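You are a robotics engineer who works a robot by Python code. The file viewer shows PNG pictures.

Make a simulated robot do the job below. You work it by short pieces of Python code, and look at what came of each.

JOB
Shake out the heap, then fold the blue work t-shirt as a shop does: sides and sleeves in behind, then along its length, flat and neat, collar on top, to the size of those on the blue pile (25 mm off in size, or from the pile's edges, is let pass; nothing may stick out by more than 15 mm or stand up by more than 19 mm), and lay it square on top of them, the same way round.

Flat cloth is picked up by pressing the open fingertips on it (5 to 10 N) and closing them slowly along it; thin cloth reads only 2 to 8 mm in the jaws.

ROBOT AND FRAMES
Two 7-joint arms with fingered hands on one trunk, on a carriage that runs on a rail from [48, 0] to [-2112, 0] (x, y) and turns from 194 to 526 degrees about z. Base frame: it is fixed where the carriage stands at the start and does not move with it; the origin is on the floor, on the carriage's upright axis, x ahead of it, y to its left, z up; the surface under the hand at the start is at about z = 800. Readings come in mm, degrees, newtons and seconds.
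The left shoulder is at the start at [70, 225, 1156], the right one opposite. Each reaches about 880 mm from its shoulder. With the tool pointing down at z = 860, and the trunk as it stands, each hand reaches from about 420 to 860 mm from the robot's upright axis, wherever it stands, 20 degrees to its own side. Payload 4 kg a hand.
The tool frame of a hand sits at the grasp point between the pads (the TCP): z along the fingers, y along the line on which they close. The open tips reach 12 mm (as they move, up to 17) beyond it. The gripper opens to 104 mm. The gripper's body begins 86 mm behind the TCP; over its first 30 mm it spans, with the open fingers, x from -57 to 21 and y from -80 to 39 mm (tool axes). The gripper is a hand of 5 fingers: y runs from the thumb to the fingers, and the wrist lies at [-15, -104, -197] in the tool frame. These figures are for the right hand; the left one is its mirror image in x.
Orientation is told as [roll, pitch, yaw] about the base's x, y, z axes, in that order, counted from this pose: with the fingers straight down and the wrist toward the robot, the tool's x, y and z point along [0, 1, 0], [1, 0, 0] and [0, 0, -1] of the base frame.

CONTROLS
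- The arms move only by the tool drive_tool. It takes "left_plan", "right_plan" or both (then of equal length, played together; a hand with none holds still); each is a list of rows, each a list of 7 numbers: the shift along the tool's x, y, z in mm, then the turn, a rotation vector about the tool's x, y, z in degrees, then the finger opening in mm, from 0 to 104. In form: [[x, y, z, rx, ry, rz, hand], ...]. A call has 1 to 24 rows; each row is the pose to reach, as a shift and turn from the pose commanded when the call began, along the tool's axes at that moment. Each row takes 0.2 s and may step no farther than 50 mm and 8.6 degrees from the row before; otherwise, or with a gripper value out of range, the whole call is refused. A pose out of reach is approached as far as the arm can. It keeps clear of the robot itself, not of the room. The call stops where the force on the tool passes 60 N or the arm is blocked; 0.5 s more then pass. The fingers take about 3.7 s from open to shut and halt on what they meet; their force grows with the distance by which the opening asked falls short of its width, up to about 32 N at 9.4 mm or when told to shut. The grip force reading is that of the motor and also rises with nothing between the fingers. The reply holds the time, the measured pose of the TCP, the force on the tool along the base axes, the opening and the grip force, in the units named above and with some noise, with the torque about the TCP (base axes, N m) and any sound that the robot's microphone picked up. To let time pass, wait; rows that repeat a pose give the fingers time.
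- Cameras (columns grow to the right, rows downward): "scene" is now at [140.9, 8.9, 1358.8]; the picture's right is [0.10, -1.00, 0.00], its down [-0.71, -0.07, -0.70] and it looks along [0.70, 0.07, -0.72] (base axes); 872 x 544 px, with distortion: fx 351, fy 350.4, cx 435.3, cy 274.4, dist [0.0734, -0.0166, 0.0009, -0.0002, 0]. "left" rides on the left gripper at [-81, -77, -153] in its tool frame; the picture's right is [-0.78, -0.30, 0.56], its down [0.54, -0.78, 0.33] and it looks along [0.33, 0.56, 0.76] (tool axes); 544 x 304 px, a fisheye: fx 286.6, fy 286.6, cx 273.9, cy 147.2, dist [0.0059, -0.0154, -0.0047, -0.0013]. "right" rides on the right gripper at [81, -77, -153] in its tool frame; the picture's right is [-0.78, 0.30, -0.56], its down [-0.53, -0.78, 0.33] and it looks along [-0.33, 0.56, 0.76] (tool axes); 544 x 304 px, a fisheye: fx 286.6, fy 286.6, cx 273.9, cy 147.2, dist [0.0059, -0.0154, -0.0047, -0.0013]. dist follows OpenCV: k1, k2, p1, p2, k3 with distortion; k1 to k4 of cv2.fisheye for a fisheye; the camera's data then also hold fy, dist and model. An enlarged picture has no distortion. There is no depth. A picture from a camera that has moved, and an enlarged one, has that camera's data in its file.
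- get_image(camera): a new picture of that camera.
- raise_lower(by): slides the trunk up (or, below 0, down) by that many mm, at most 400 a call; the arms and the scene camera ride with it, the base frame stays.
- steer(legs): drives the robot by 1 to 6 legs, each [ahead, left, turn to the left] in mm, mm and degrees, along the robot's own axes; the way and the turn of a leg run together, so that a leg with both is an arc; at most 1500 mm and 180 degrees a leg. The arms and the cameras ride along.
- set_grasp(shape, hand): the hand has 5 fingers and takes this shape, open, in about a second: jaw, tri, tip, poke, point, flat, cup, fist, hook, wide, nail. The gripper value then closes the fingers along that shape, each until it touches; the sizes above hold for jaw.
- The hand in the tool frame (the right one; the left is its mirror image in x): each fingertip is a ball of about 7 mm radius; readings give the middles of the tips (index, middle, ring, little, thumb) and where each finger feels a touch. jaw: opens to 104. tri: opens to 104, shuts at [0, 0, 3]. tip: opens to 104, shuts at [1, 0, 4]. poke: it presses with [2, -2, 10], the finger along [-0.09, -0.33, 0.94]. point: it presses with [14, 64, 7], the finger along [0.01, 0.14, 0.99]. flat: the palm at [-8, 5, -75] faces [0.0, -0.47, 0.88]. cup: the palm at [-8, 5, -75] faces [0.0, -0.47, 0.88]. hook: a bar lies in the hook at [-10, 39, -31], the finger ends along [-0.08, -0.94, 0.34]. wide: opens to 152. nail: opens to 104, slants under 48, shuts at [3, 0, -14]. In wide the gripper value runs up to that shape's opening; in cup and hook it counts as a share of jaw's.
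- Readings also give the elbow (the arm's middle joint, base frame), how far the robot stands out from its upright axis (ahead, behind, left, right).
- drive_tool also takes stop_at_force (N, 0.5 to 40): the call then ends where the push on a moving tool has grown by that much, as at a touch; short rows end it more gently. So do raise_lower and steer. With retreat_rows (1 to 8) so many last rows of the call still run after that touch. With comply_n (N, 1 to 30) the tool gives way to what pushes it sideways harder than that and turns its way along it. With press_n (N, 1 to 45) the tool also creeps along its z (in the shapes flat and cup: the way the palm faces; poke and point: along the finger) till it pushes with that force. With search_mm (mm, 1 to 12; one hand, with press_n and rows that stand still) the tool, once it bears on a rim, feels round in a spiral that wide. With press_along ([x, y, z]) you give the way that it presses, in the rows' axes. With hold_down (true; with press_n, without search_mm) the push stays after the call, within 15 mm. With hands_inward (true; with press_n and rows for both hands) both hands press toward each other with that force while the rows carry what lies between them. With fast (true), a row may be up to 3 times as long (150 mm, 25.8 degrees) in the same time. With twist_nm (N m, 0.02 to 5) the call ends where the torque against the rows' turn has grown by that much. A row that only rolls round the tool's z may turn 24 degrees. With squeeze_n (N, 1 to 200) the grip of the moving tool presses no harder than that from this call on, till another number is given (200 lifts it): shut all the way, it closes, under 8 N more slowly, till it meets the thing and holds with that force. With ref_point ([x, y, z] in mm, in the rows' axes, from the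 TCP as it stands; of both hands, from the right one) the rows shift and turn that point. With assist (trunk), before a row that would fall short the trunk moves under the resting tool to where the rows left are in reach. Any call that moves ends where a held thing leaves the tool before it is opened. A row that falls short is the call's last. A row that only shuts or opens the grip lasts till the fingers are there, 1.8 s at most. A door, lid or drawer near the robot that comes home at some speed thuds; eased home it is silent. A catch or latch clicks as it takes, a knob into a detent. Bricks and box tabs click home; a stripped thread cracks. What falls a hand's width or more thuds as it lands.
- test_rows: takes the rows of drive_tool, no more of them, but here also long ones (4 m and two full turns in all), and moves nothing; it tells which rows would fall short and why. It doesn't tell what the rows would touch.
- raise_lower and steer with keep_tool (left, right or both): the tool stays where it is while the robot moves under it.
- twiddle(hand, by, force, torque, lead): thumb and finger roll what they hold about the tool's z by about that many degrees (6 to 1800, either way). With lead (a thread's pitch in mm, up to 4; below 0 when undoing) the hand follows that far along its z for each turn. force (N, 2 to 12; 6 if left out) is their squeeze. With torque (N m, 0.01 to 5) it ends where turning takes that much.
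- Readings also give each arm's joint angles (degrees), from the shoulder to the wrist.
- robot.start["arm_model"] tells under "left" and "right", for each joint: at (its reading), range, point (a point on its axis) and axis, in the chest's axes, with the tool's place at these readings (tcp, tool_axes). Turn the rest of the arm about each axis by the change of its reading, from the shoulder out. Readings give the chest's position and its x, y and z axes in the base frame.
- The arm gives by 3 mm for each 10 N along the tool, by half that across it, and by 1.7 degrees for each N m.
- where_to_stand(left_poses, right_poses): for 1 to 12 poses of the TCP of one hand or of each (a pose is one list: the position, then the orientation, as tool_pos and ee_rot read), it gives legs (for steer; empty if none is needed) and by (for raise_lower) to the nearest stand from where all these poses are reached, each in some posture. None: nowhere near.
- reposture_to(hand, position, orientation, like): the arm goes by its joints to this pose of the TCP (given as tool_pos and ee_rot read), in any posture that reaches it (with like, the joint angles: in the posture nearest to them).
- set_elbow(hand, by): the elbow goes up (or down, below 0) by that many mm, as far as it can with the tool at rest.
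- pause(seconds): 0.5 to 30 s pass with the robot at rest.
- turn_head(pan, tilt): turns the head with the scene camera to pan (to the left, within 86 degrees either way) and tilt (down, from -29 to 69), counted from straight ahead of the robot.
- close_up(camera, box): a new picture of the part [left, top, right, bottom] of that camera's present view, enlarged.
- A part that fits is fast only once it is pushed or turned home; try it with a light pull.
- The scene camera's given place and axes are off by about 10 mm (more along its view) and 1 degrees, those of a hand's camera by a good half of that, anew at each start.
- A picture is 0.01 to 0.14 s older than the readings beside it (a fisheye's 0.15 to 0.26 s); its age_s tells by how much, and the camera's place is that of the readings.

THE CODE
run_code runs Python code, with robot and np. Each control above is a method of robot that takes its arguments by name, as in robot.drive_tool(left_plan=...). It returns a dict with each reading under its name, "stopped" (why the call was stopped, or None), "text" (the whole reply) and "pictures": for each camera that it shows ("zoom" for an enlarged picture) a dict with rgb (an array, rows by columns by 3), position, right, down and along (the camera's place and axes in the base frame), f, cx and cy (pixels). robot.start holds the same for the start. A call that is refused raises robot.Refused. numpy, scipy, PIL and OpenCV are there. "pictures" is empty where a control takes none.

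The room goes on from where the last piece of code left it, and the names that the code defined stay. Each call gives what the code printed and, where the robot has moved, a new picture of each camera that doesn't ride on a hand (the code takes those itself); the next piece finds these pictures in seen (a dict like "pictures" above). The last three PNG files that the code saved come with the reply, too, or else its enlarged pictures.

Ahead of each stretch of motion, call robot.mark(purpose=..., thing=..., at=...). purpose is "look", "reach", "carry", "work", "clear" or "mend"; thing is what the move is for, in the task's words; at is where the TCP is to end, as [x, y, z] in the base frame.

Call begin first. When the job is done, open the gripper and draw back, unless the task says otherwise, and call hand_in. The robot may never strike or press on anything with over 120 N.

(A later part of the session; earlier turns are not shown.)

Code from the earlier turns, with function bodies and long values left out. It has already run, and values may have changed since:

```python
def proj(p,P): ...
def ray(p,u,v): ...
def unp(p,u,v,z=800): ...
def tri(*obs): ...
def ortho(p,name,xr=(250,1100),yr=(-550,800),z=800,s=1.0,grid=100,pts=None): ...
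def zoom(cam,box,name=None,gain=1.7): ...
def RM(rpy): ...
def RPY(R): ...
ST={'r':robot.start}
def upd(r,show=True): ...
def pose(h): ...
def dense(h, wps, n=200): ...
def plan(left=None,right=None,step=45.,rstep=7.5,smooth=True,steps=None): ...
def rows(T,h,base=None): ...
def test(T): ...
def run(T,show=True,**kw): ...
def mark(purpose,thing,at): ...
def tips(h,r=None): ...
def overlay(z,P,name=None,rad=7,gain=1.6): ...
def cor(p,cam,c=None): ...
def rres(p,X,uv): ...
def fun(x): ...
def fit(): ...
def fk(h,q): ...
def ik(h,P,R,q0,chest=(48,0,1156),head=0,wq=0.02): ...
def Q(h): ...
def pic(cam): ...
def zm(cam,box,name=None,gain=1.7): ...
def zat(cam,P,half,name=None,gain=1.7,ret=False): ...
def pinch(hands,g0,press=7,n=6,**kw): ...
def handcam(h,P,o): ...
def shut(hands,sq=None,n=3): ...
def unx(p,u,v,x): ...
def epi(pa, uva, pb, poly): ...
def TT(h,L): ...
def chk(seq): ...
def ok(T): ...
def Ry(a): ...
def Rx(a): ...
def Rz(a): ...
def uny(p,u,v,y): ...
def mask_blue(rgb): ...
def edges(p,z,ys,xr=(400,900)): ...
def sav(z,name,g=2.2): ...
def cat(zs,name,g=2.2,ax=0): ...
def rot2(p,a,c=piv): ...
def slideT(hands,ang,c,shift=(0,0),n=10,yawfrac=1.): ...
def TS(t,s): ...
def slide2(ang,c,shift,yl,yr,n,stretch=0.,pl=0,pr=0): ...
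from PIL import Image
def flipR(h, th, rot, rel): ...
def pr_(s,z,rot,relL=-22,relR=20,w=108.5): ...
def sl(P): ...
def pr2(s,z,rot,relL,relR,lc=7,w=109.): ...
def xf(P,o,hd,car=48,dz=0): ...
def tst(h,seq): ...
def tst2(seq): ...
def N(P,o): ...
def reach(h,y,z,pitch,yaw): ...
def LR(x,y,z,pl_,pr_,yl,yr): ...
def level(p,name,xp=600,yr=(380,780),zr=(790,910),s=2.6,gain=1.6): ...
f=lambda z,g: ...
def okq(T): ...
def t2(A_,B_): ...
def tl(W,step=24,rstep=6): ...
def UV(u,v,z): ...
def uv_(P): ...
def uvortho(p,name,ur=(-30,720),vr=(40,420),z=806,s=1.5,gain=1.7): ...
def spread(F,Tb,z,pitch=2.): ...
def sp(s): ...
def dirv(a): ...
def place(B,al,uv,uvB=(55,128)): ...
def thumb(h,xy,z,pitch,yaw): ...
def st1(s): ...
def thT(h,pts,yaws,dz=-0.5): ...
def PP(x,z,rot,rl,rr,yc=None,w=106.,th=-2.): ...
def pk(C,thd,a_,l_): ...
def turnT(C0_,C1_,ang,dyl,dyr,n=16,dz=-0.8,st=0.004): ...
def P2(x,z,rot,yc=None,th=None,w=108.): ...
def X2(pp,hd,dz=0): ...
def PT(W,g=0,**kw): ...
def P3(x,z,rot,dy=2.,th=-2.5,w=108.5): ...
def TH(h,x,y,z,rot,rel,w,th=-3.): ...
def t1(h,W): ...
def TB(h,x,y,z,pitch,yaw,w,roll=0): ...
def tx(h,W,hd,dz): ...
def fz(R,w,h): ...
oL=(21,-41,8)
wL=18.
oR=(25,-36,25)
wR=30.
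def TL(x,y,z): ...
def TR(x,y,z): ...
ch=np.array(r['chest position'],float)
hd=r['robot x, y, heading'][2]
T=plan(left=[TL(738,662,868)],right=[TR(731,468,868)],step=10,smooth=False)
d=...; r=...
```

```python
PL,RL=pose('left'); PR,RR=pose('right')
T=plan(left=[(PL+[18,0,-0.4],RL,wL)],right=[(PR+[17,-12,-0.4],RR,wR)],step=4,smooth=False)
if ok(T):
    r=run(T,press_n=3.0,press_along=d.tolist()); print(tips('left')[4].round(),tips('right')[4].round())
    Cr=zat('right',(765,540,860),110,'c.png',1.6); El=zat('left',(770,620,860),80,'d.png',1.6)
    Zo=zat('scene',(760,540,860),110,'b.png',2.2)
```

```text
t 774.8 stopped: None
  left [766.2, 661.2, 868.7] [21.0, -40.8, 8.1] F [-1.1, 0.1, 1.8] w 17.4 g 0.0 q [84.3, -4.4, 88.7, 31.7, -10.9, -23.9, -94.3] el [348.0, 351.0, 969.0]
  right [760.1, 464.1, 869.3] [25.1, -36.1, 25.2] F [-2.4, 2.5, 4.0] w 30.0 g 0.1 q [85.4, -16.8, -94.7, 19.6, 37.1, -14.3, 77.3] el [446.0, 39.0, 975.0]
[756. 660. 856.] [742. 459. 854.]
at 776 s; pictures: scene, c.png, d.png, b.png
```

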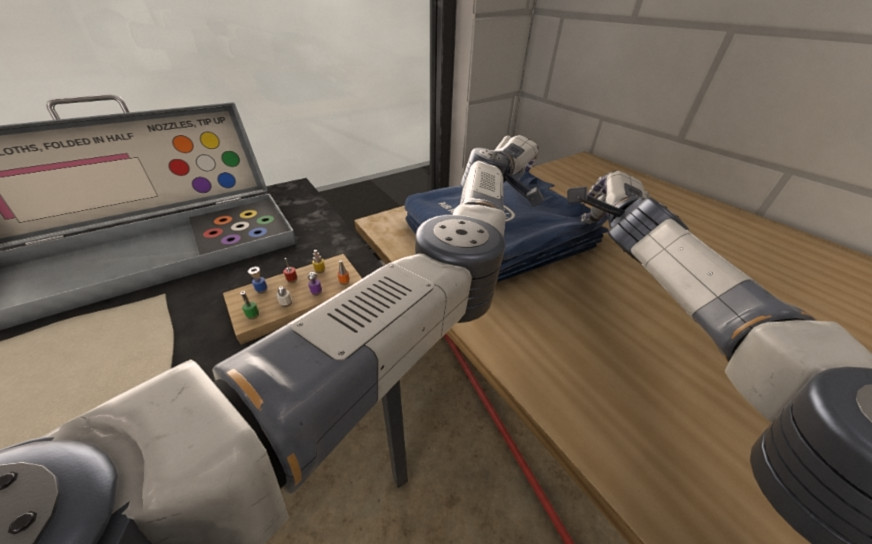

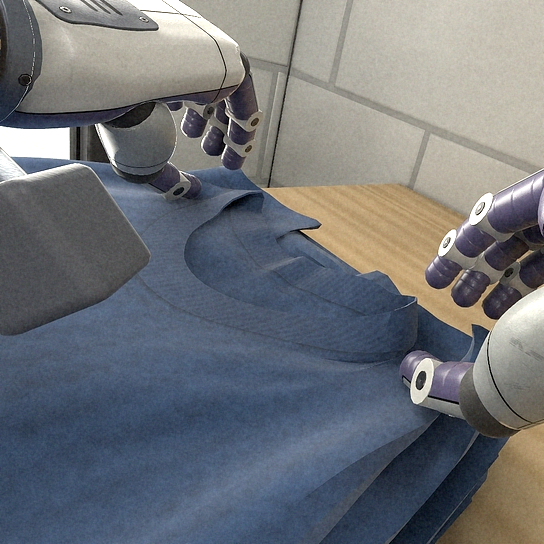

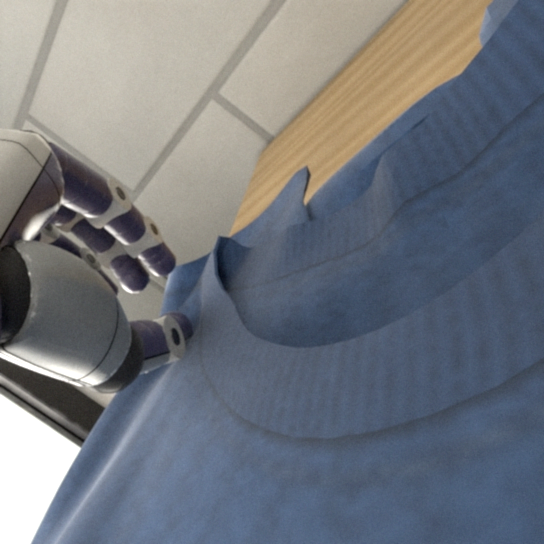

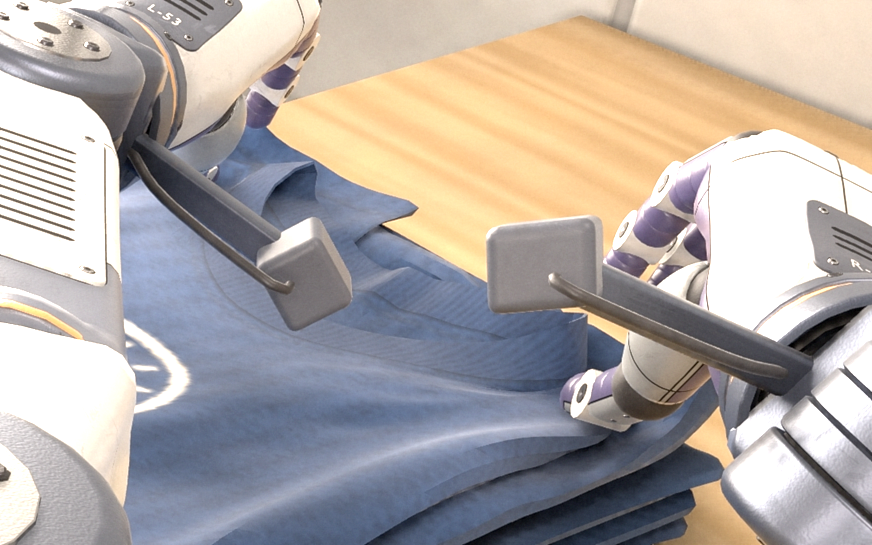

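```python
print('flap',tri((Zo,417,208),(Cr,321,226),(El,307,170)))
print('L tip',tri((Zo,314,163),(Cr,262,192),(El,220,237)))
print('R tip',tri((Zo,586,314),(Cr,417,297)))
```

```text
flap (array([808.1 , 591.75, 852.12]), [0.9, 1.1, 0.9])
L tip (array([784.99, 628.19, 862.83]), [1.1, 0.9, 1.0])
R tip (array([772.95, 485.4 , 865.08]), [0.9, 0.9])
at 776 s; pictures: none, as the robot has not moved
```

```python
PL,RL=pose('left'); PR,RR=pose('right'); T=None
for a_,b_ in [(22,(25,-16)),(20,(23,-16)),(18,(21,-16)),(16,(19,-16))]:
    T_=plan(left=[(PL+[a_,-1,-0.8],RL,wL)],right=[(PR+[b_[0],b_[1],-0.6],RR,wR)],step=4,smooth=False)
    if ok(T_): T=T_; print(a_,b_); break
if T:
    r=run(T,press_n=3.0,press_along=d.tolist()); print(tips('left')[4].round(),tips('right')[4].round())
    Cr=zat('right',(780,540,860),110,'c.png',1.6); El=zat('left',(785,610,860),80,'d.png',1.6)
    Zo=zat('scene',(770,540,860),110,'b.png',2.2)
```

```text
left hand would fall short: row 8 (row 8: the arm is stretched; short by 4.0 mm and 0.0 degrees; the last pose is in reach with the trunk moved by -50.0 mm; with assist the robot looks for a place from which the rows are in reach)
20 (23, -16)
t 781.2 stopped: None
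  left [785.0, 659.4, 866.3] [21.1, -41.0, 8.2] F [-1.1, 0.4, 2.5] w 17.6 g 0.1 q [84.5, 4.6, 88.5, 11.0, -19.8, -12.4, -84.7] el [326.0, 400.0, 969.0]
  right [784.2, 446.1, 867.5] [24.9, -36.1, 25.2] F [0.0, 0.3, 2.3] w 29.7 g 0.0 q [84.8, -18.7, -91.8, 10.4, 60.3, -9.8, 50.3] el [439.0, 48.0, 972.0]
[774. 660. 854.] [769. 439. 851.]
at 782 s; pictures: scene, c.png, d.png, b.png
```

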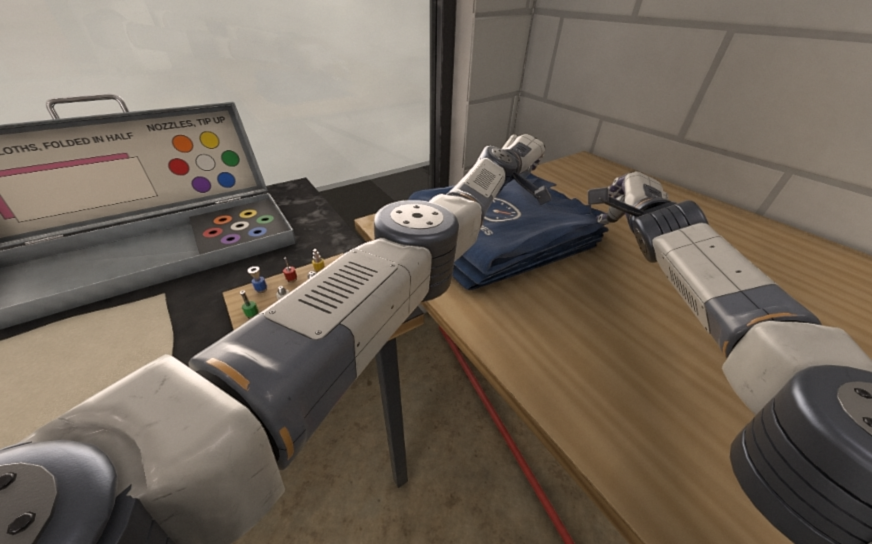

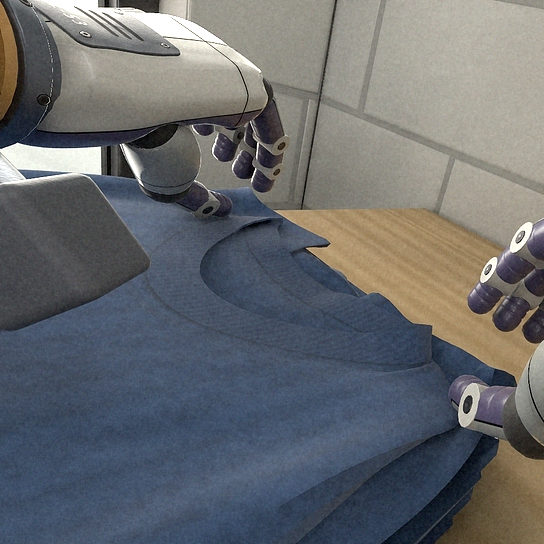

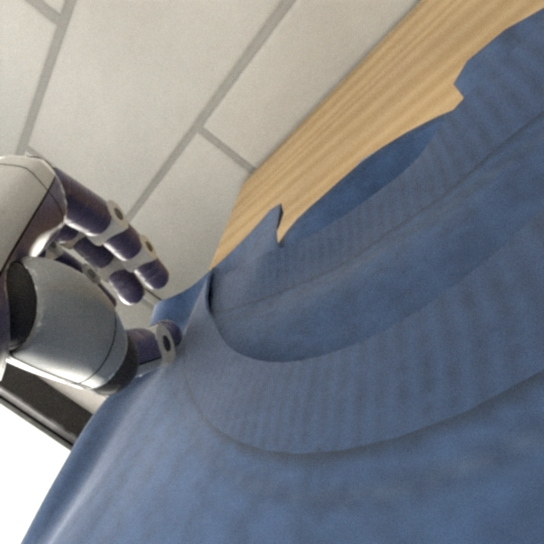

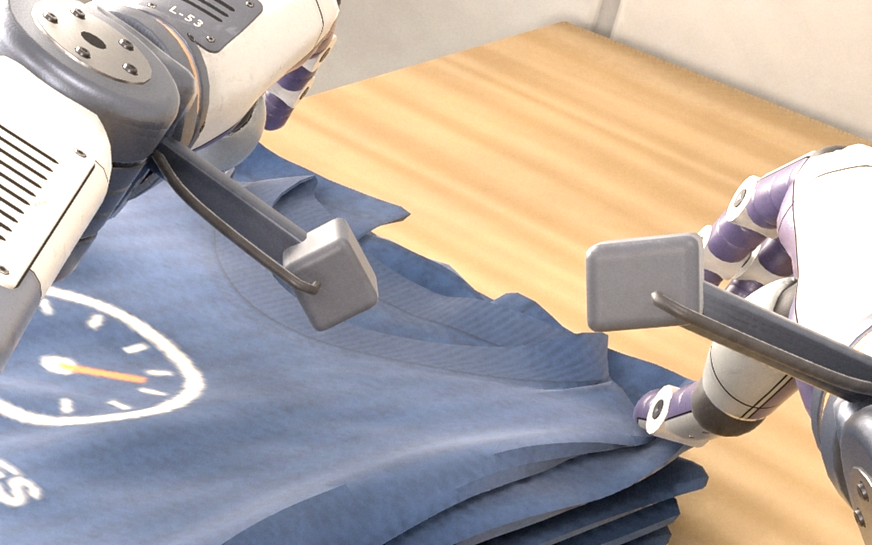

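```python
Zlow=Zo
mark('clear','blue work t-shirt',(650,330,1020))
r=upd(robot.raise_lower(by=150),False); print(r['chest position'],r['stopped'])
T=None
for L_,R_ in [(((520,690,1040),(0,-12,10),40),((680,330,1000),(0,-22,62),40)),(((520,670,1040),(10,-15,10),40),((680,320,1000),(10,-22,50),40))]:
    T_=plan(left=[L_],right=[R_],step=32,rstep=6)
    if ok(T_): T=T_; break
if T: run(T)
Zt=zat('scene',(630,560,850),175,'a.png',2.2)
ortho(Zt,'o.png',xr=(420,860),yr=(380,760),z=856,s=2.2,grid=50)
pl=pic('left'); prr=pic('right'); Image.fromarray(np.clip(np.vstack([pl['rgb'],prr['rgb']])*1.6,0,255).astype(np.uint8)).resize((979,1094),Image.LANCZOS).save('h.png')
```

```text
[45.5, 0.2, 1150.5] None
t 787.1 stopped: None
  left [519.5, 689.8, 1039.9] [0.0, -12.3, 10.1] F [0.2, -0.3, -0.5] w 40.3 g 0.1 q [114.5, 1.7, 117.7, 69.4, -72.3, -66.1, -89.7] el [311.0, 374.0, 1283.0]
  right [679.7, 330.3, 1000.9] [0.0, -22.2, 61.8] F [0.4, 0.5, -0.7] w 37.8 g 0.0 q [101.7, 14.3, -110.3, 74.0, 70.3, -22.5, 41.4] el [522.0, -128.0, 1211.0]
at 787 s; pictures: scene, a.png, o.png, h.png
```

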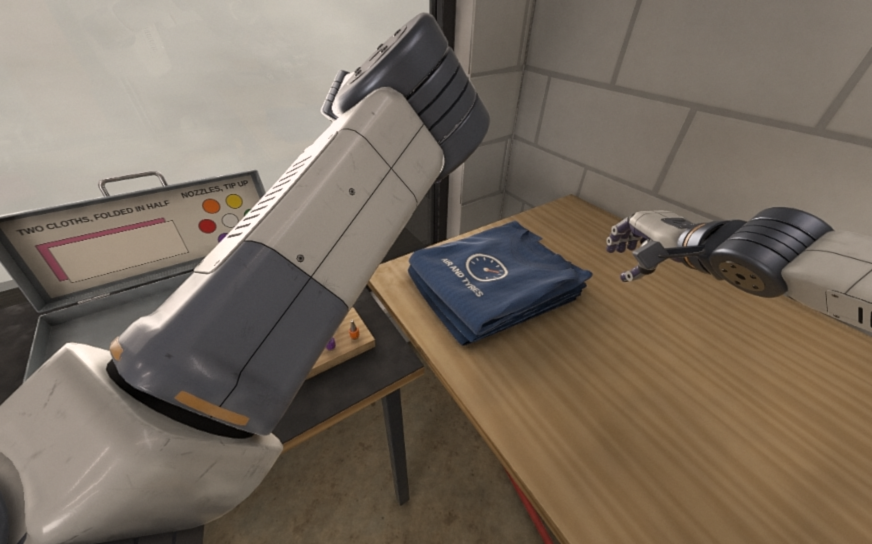

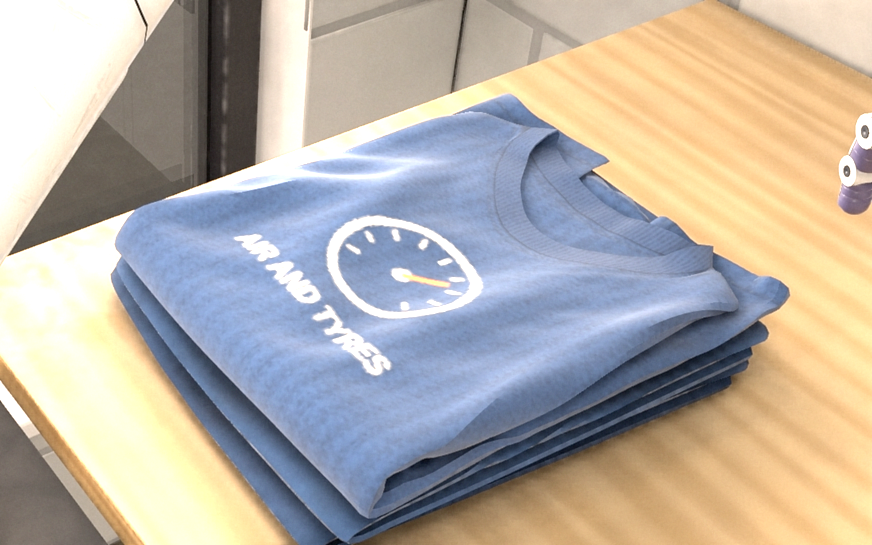

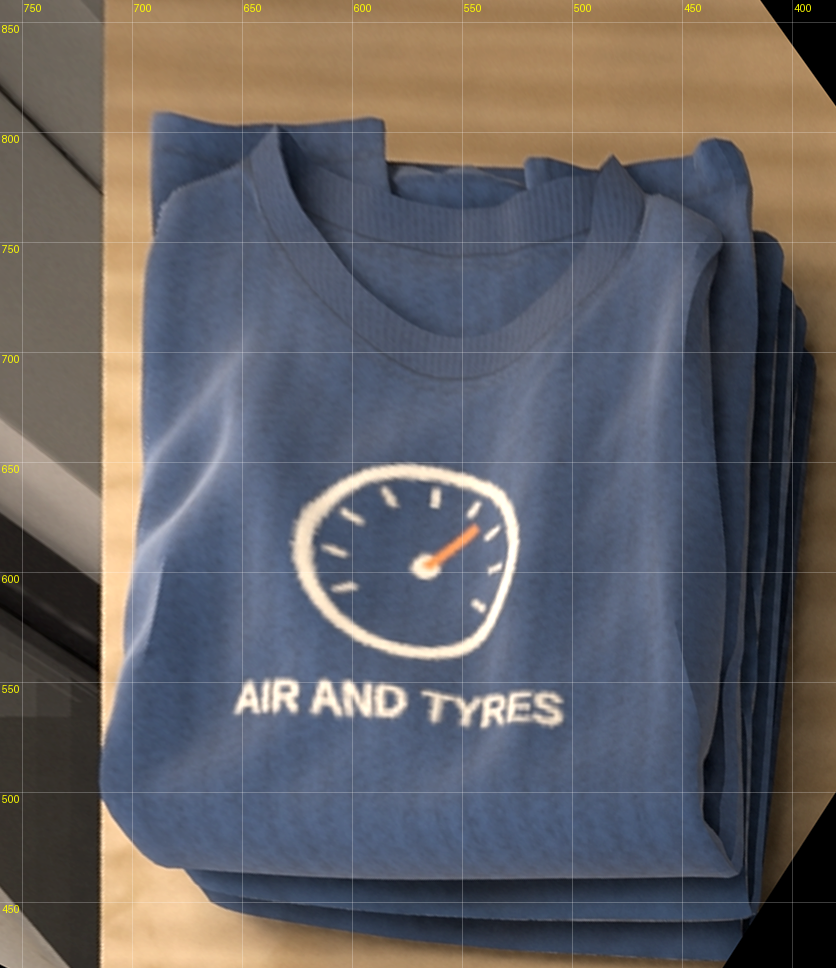

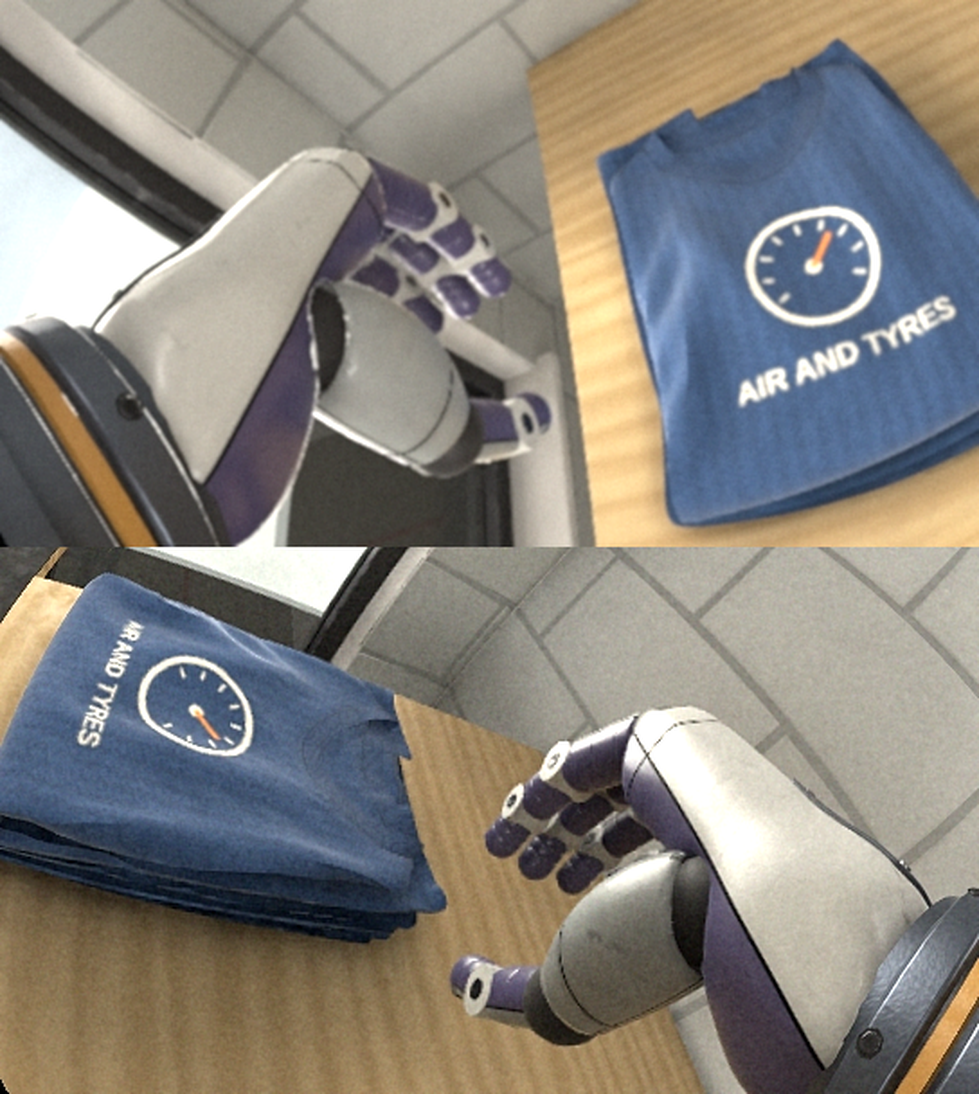

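```python
El=zm('left',[310,0,544,304],'c.png',1.7)
Cr=zm('right',[0,0,270,240],'d.png',1.7)
Zt=zat('scene',(630,560,850),165,'a.png',2.0)
```

```text
at 787 s; pictures: c.png, d.png, a.png
```

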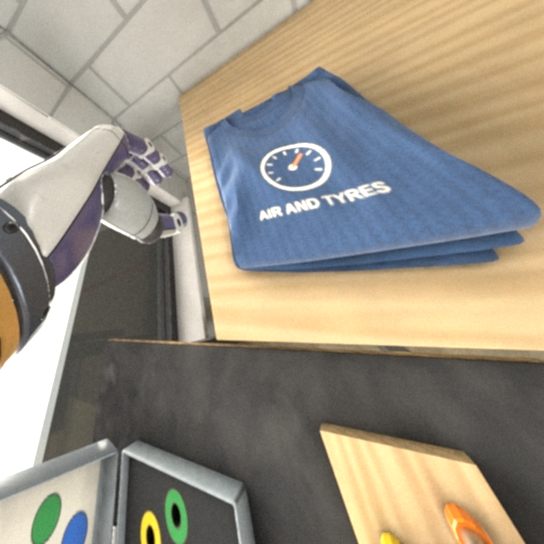

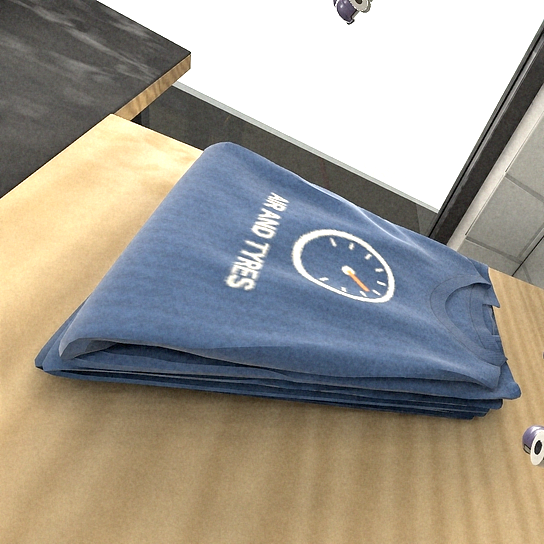

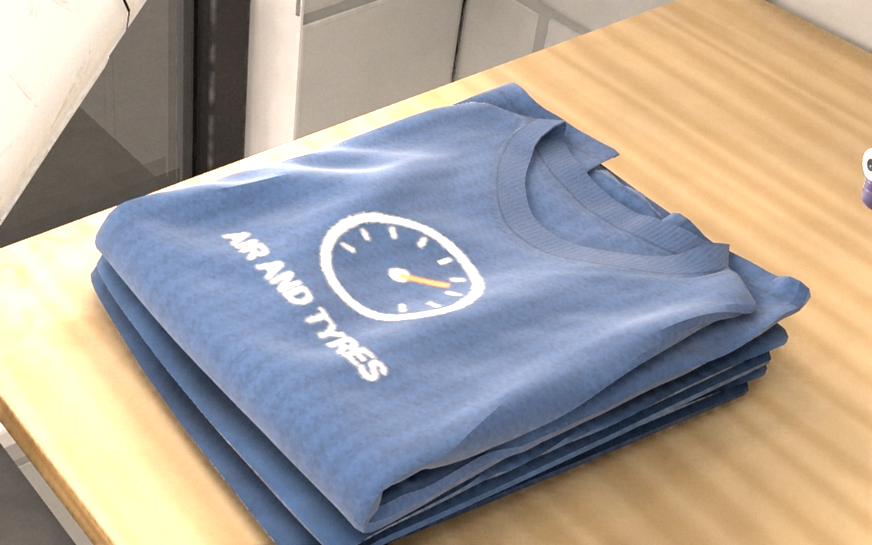

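```python
print(ST['r']['text'][:1500])
print(oL,oR,wL,wR,d)
Zt=zat('scene',(630,560,855),200,'a.png',1.6)
ortho(Zt,'b.png',xr=(420,860),yr=(380,760),z=858,s=2.2,grid=50)
pl=pic('left'); pr=pic('right')
Image.fromarray(np.vstack([np.clip(pl['rgb']*1.5,0,255).astype(np.uint8),np.clip(pr['rgb']*1.5,0,255).astype(np.uint8)])).resize((1088,1216)).save('c.png')
```

```text
time: 787.1
left_tool_pos: [519.5, 689.8, 1039.9]
left_ee_rot: [0.0, -12.3, 10.1]
left_wrist_force: [0.2, -0.3, -0.5]
left_moment: [0.03, -0.06, 0.01]
left_gripper_width: 40.3
left_grasp_force: 0.1
left_shape: jaw
left_fingertips: [[-5.9, 27.2, 3.7], [11.0, 26.8, 4.2], [28.1, 26.7, 1.2], [42.8, 28.9, -12.0], [0.2, -27.9, 3.5]]
left_joint angles: [114.5, 1.7, 117.7, 69.4, -72.3, -66.1, -89.7]
left_elbow: [311.0, 374.0, 1283.0]
right_tool_pos: [679.7, 330.3, 1000.9]
right_ee_rot: [0.0, -22.2, 61.8]
right_wrist_force: [0.4, 0.5, -0.7]
right_moment: [0.02, -0.01, 0.0]
right_gripper_width: 37.8
right_grasp_force: 0.0
right_shape: jaw
right_fingertips: [[5.9, 26.3, 4.1], [-12.4, 26.9, 3.8], [-28.3, 27.7, 0.0], [-43.1, 29.5, -12.0], [-0.3, -26.8, 3.2]]
right_joint angles: [101.7, 14.3, -110.3, 74.0, 70.3, -22.5, 41.4]
right_elbow: [522.0, -128.0, 1211.0]
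left joints allow a turn about the tool's z of: [50.0, -130.0]
right joints allow a turn about the tool's z of: [120.0, 0.0]
trunk travel left (down, up): [-646.0, 294.0]
robot x, y, heading: [44.8, 0.9, 21.2]
stands out: [770.0, 2260.0, 970.0, 370.0]
chest position: [45.5, 0.2, 1150.7]
chest axes: [[0.9332, 0.3594, -0.0004], [-0.3594, 0.9332, 0.0002], [0.0005, 0.0, 1.0]]
head pan, tilt: [35.9, 40.0]
(21, -41, 8) (25, -36, 25) 18.0 30.0 [-0.31 -0.62  0.72]
at 787 s; pictures: a.png, b.png, c.png
```

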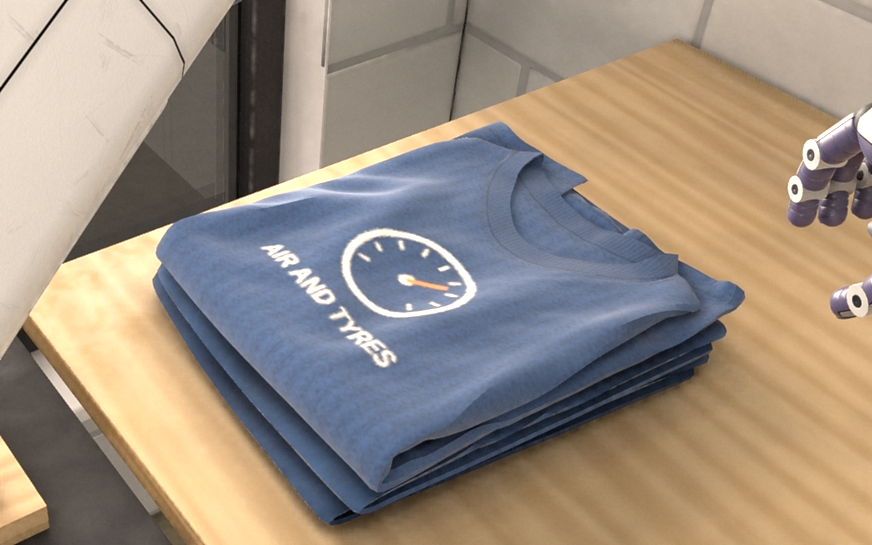

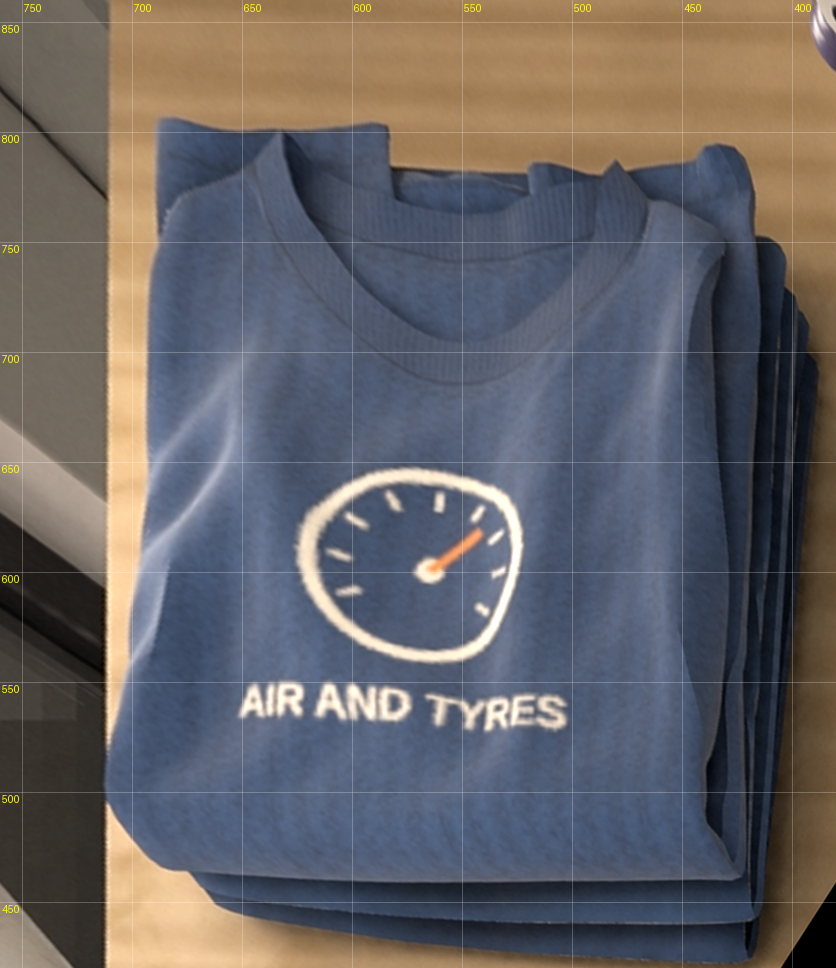

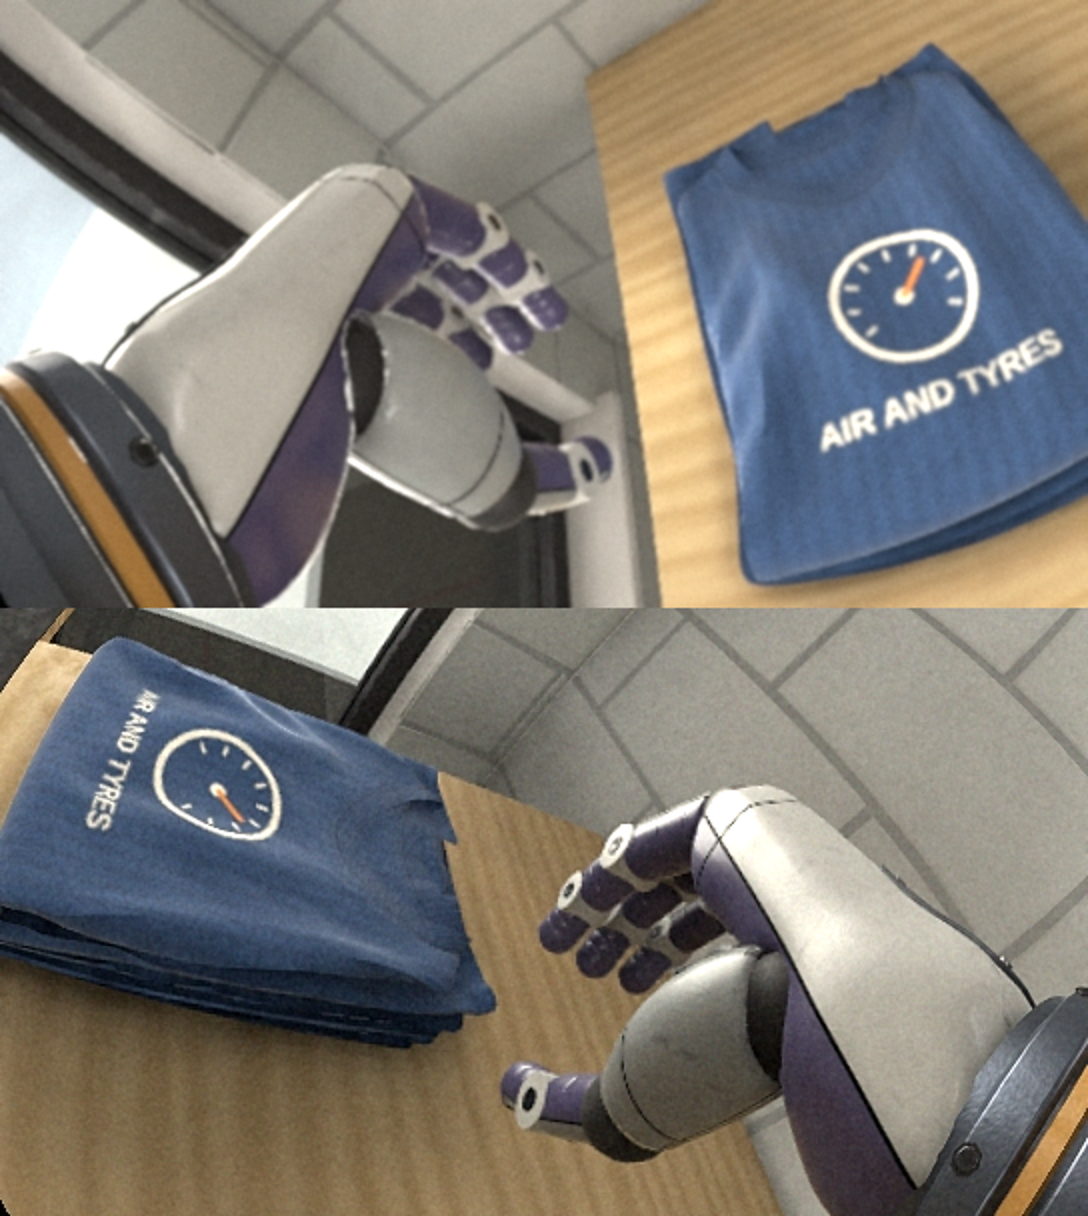

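```python
for h,o in (('left',oL),('right',oR)): print(h,RM(o).T@np.array([0,0,-1.]))
WL=TL(722,662,882+150); WR=TR(705,460,882+150)
print(WL[0],WR[0])
T=plan(left=[WL],right=[WR],step=40,rstep=7)
print(len(T['left']),ok(T))
ch=np.array(ST['r']['chest position'],float)
chk([(ch,21.2,WL,WR),(ch-[0,0,150],21.2,TL(722,662,882),TR(705,460,882)),(ch-[0,0,150],21.2,TL(722,662,855),TR(705,460,855)),(ch-[0,0,150],21.2,TL(765,662,855),TR(760,454,855))])
```

```text
left [-0.27 -0.66  0.7 ]
right [-0.34 -0.59  0.73]
[ 733.41  662.52 1045.59] [ 721.32  466.21 1048.01]
6 True
 l q[99, -8, 119, 50, -20, -32, -119] e0 el[354, 327, 1194] wr[540, 578, 1120] r q[87, -8, -89, 43, 23, -29, 88] e0 el[477, 1, 1133] wr[594, 300, 1126]
 l q[99, -8, 119, 50, -20, -32, -119] e0 el[354, 327, 1044] wr[540, 578, 970] r q[87, -8, -89, 43, 23, -29, 88] e0 el[477, 1, 983] wr[594, 300, 976]
 l q[96, -8, 119, 49, -15, -32, -122] e0 el[356, 330, 1027] wr[540, 578, 943] r q[84, -9, -89, 42, 18, -28, 91] e0 el[475, 3, 967] wr[594, 300, 949]
 l q[91, 1, 121, 24, -26, -18, -113] e0 el[339, 377, 996] wr[583, 578, 943] r q[84, -21, -82, 7, 52, -11, 48] e2 el[428, 60, 974] wr[647, 292, 949]
at 787 s; pictures: scene
```

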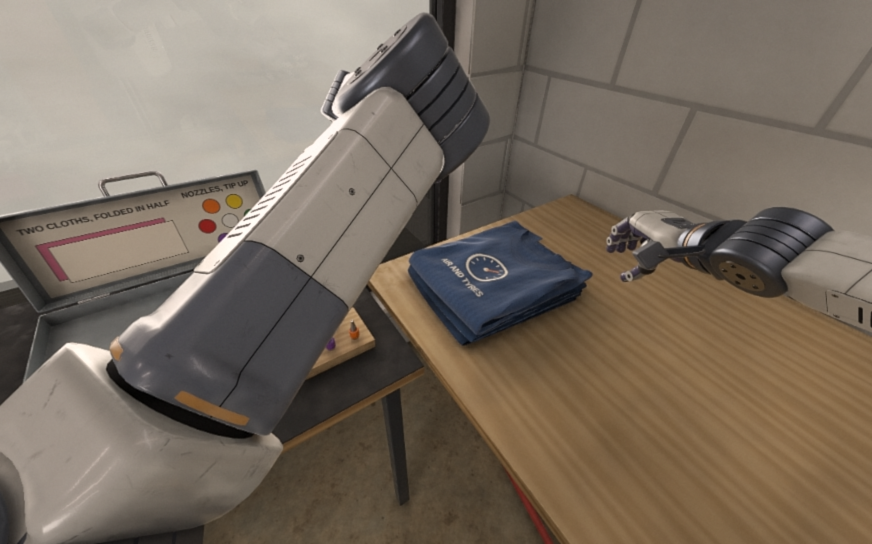

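```python
mark('reach','blue work t-shirt',TL(722,662,882)[0])
run(T)
upd(robot.raise_lower(by=-150))
print(tips('left')[4],tips('right')[4],ST['r']['chest position'])
Zu=zat('scene',(640,560,855),190,'a.png',1.6)
```

```text
t 788.9 stopped: None
  left [733.7, 662.8, 1045.0] [20.7, -40.6, 8.0] F [0.1, 0.1, -0.3] w 21.0 g 2.8 q [106.3, -1.6, 142.1, 49.2, -26.4, -27.4, -136.6] el [337.0, 357.0, 1231.0]
  right [721.2, 466.1, 1048.0] [24.7, -35.8, 25.0] F [0.5, 0.4, -0.9] w 30.5 g 0.0 q [87.1, -8.8, -88.9, 42.1, 23.5, -29.5, 87.4] el [476.0, 2.0, 1135.0]
t 791.4 stopped: None
  left [732.8, 662.4, 896.7] [20.8, -40.6, 7.9] F [-0.1, -0.3, -0.4] w 17.6 g 0.1 q [106.6, -1.5, 142.5, 49.5, -26.5, -27.5, -136.9] el [337.0, 357.0, 1083.0]
  right [720.6, 466.2, 899.0] [24.7, -35.9, 25.1] F [0.5, 0.8, -0.8] w 29.7 g 0.0 q [87.2, -8.9, -89.1, 42.1, 23.6, -29.4, 87.5] el [475.0, 2.0, 985.0]
[721.91 662.05 883.06] [704.89 460.47 883.29] [44.7, 0.1, 1000.9]
at 791 s; pictures: scene, a.png
```

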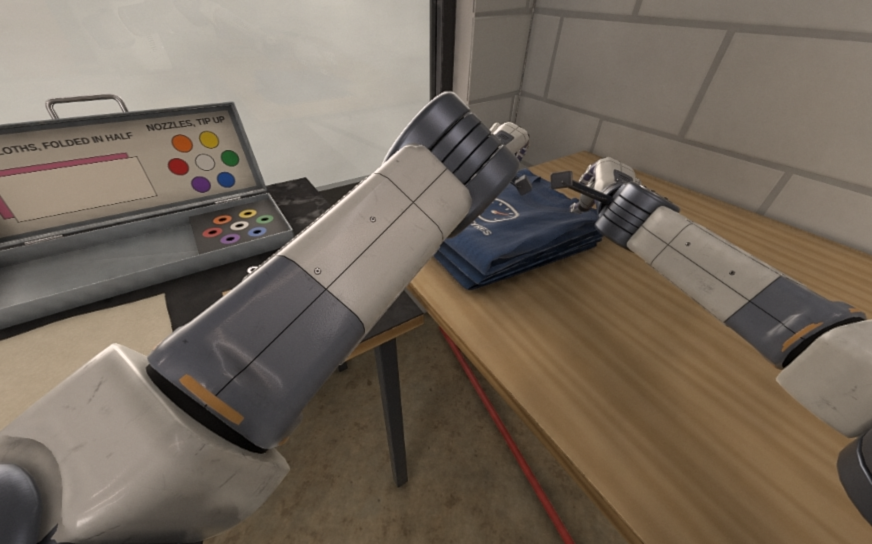

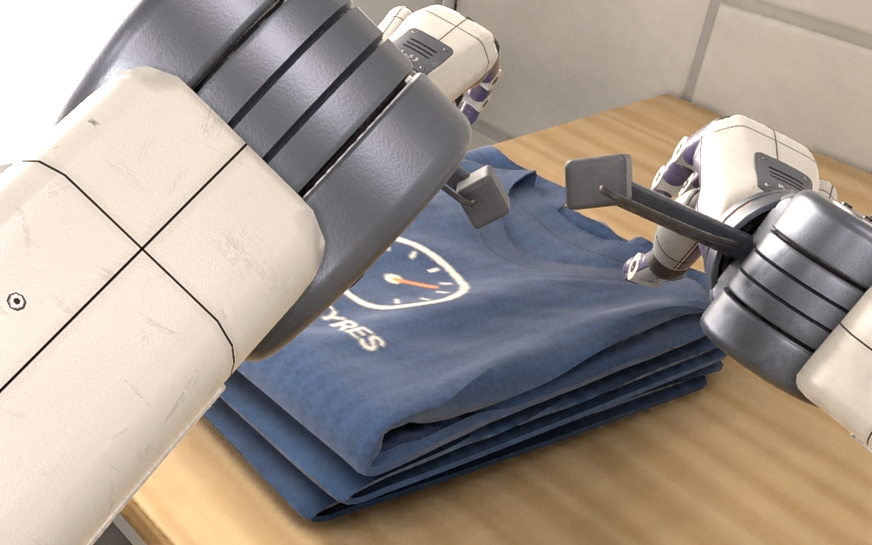

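```python
mark('reach','blue work t-shirt',TL(722,662,856)[0])
run(plan(left=[TL(722,662,863)],right=[TR(705,460,863)],step=10),False)
print(tips('left')[4],tips('right')[4],ST['r']['left_wrist_force'],ST['r']['right_wrist_force'])
r=upd(robot.drive_tool(left_plan=[[0,0,0,0,0,0,wL]]*5,right_plan=[[0,0,0,0,0,0,wR]]*5,press_n=4.5,press_along=d.tolist()))
print(tips('left')[4],tips('right')[4]); print(r['text'][:200])
Al=zat('left',(770,660,855),70,'a.png',1.8); Ar=zat('right',(760,460,855),70,'b.png',1.8)
Zu=zat('scene',(640,560,855),190,'c.png',1.6)
```

```text
[723.38 662.54 861.91] [705.41 460.44 862.68] [0.1, 0.0, -0.2] [0.5, 1.0, -1.0]
t 794.1 stopped: None
  left [733.4, 662.0, 867.8] [21.3, -40.9, 8.1] F [0.0, -0.3, 2.3] w 19.6 g 0.0 q [102.6, -2.3, 140.0, 48.5, -19.7, -28.5, -140.0] el [343.0, 355.0, 1060.0]
  right [720.3, 466.0, 869.3] [25.0, -36.2, 25.4] F [0.1, -0.3, 2.1] w 31.1 g 0.2 q [83.6, -9.1, -88.2, 41.1, 17.4, -27.3, 90.6] el [473.0, 3.0, 964.0]
[723.36 661.68 856.88] [705.91 460.48 854.91]
time: 794.1
left_tool_pos: [733.4, 662.0, 867.8]
left_ee_rot: [21.3, -40.9, 8.1]
left_wrist_force: [0.0, -0.3, 2.3]
left_mean force: [-0.07, -0.15, 0.98]
left_moment: [0.02, -0.07, 0.02]
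left_gripper_
at 794 s; pictures: scene, a.png, b.png, c.png
```

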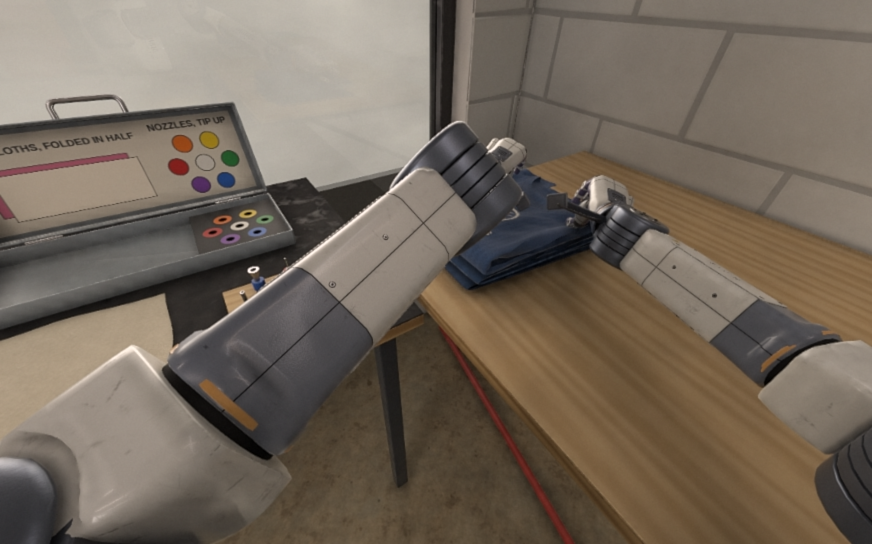

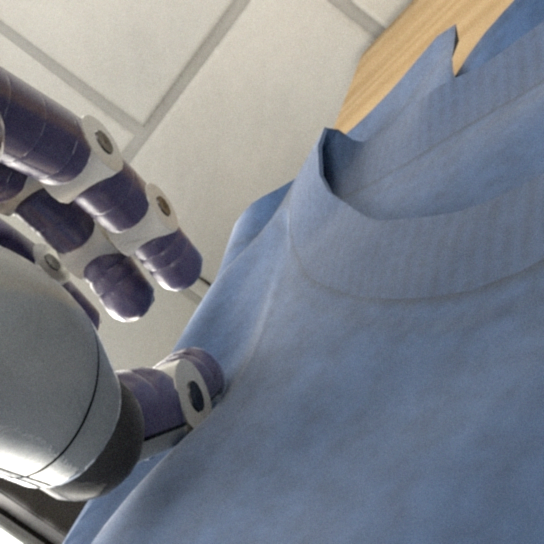

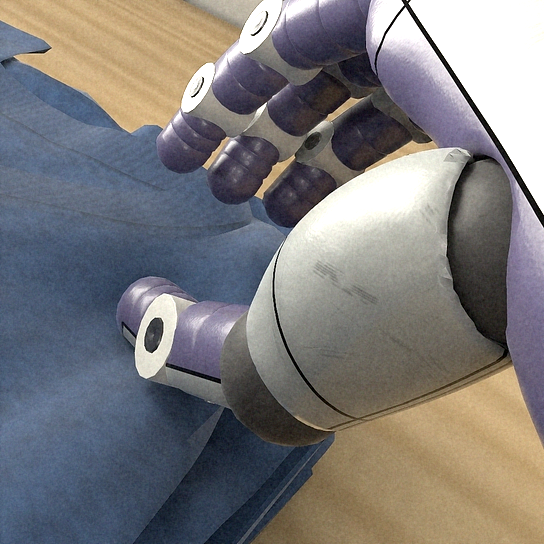

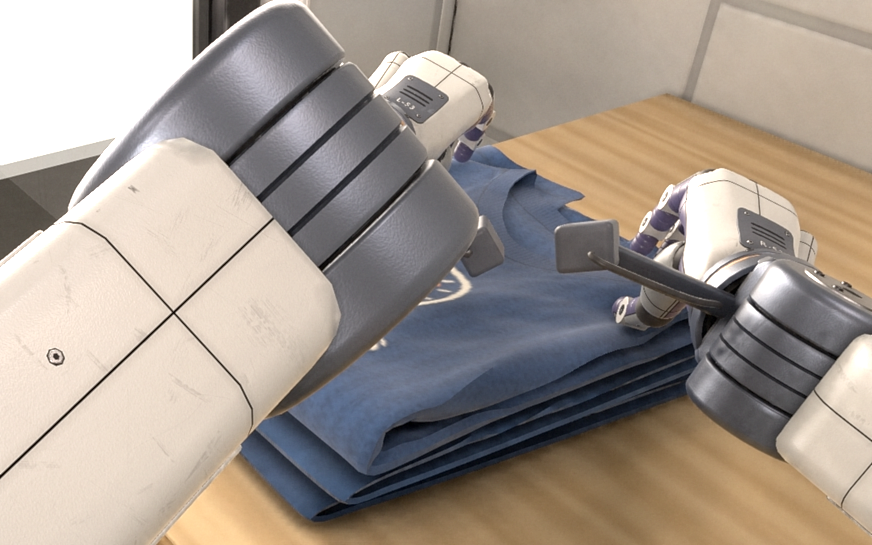

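```python
mark('work','blue work t-shirt',TL(750,662,856)[0])
T=plan(left=[TL(750,662,856)],right=[TR(745,456,854)],step=4,smooth=False)
print(len(T['left']))
r=run(T,press_n=4.5,press_along=d.tolist())
print(tips('left')[4],tips('right')[4])
Al2=zat('left',(790,660,855),70,'a.png',1.8); Ar2=zat('right',(780,500,855),90,'b.png',1.8)
Zv=zat('scene',(640,560,855),190,'c.png',1.6)
```

```text
11
t 796.9 stopped: None
  left [760.0, 662.6, 869.6] [21.0, -41.3, 7.9] F [-1.7, -0.1, 2.9] w 18.2 g 0.0 q [97.8, 0.8, 140.5, 34.9, -24.4, -21.4, -134.7] el [339.0, 373.0, 1032.0]
  right [757.1, 463.4, 869.0] [25.4, -35.7, 24.9] F [-3.4, 2.0, 4.4] w 31.1 g 0.0 q [84.6, -15.7, -89.7, 22.1, 33.0, -16.3, 76.6] el [450.0, 34.0, 971.0]
[749.28 662.64 855.77] [740.77 456.35 852.96]
at 798 s; pictures: scene, a.png, b.png, c.png
```

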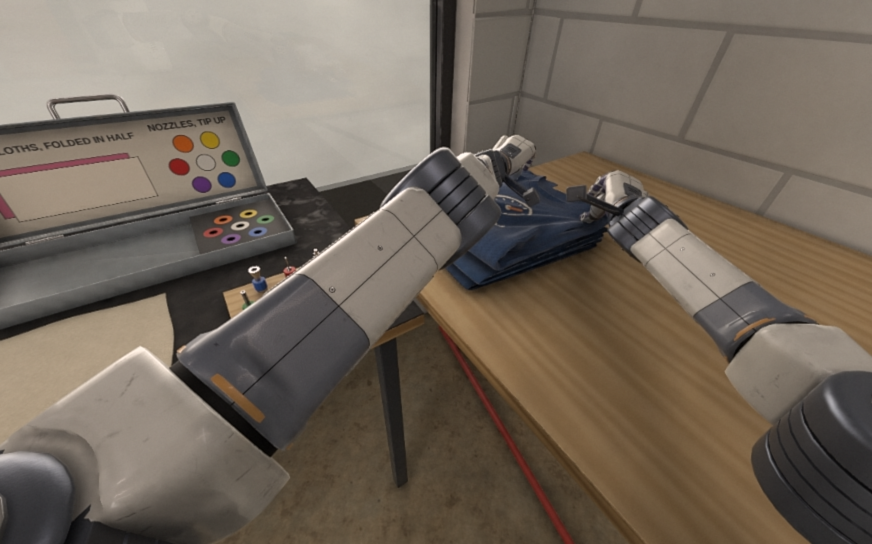

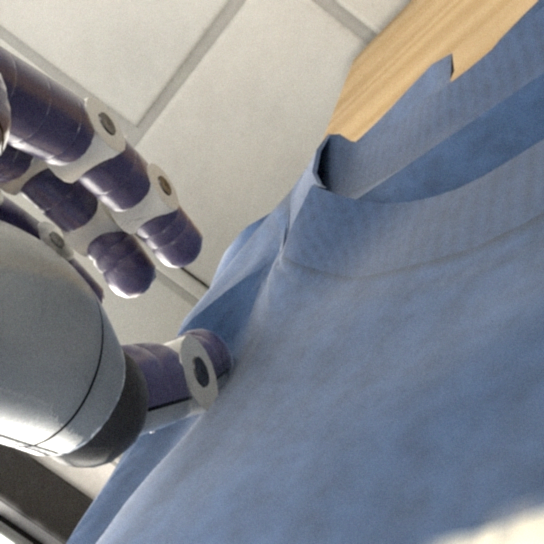

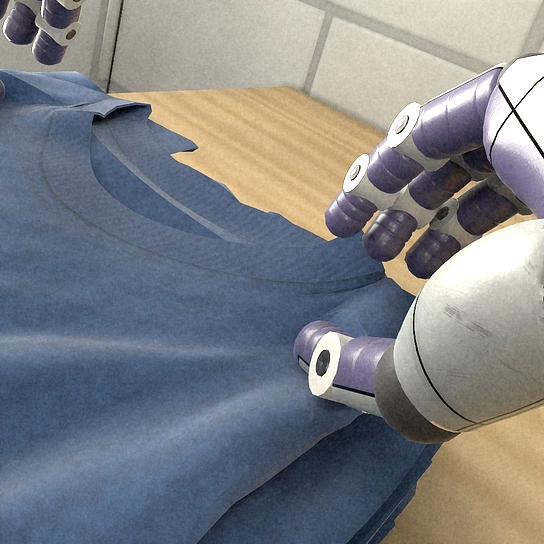

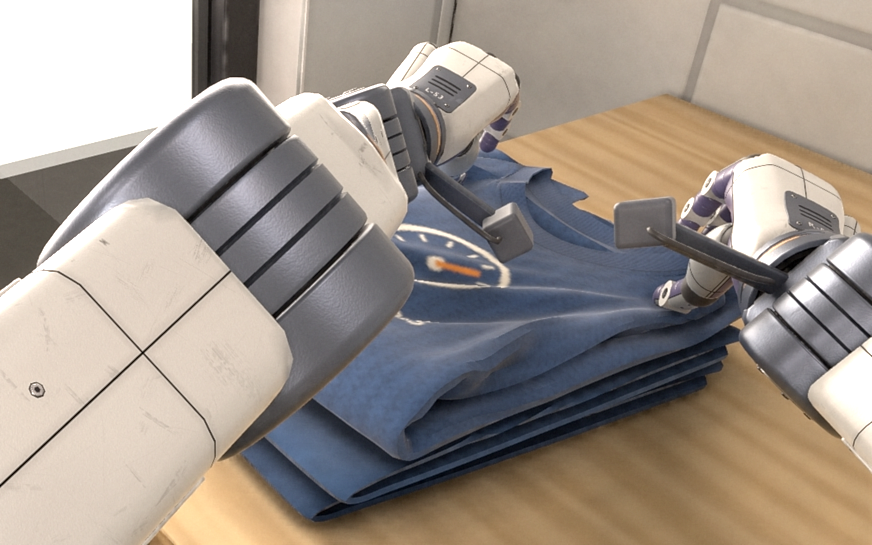

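```python
for nm,p,u,v,z in [('corner before',Zu,372,472,843),('corner now',Zv,405,457,843),('pile top corner',Zv,347,502,828),('pile low corner',Zv,315,520,802),('tipL before',Zu,535,172,862),('tipL now',Zv,552,168,862),('flap before',Zu,584,197,852),('flap now',Zv,587,195,852),('hub now',Zv,435,264,862)]:
    print(nm,unp(p,u,v,z).round())
ortho(Zv,'a.png',xr=(420,860),yr=(380,760),z=850,s=2.2,grid=50)
Zw=zat('scene',(500,450,850),70,'b.png',1.8)
```

```text
corner before [476. 434. 843.]
corner now [499. 434. 843.]
pile top corner [461. 434. 828.]
pile low corner [457. 454. 802.]
tipL before [792. 625. 862.]
tipL now [808. 623. 862.]
flap before [809. 589. 852.]
flap now [813. 590. 852.]
hub now [632. 560. 862.]
at 800 s; pictures: a.png, b.png
```

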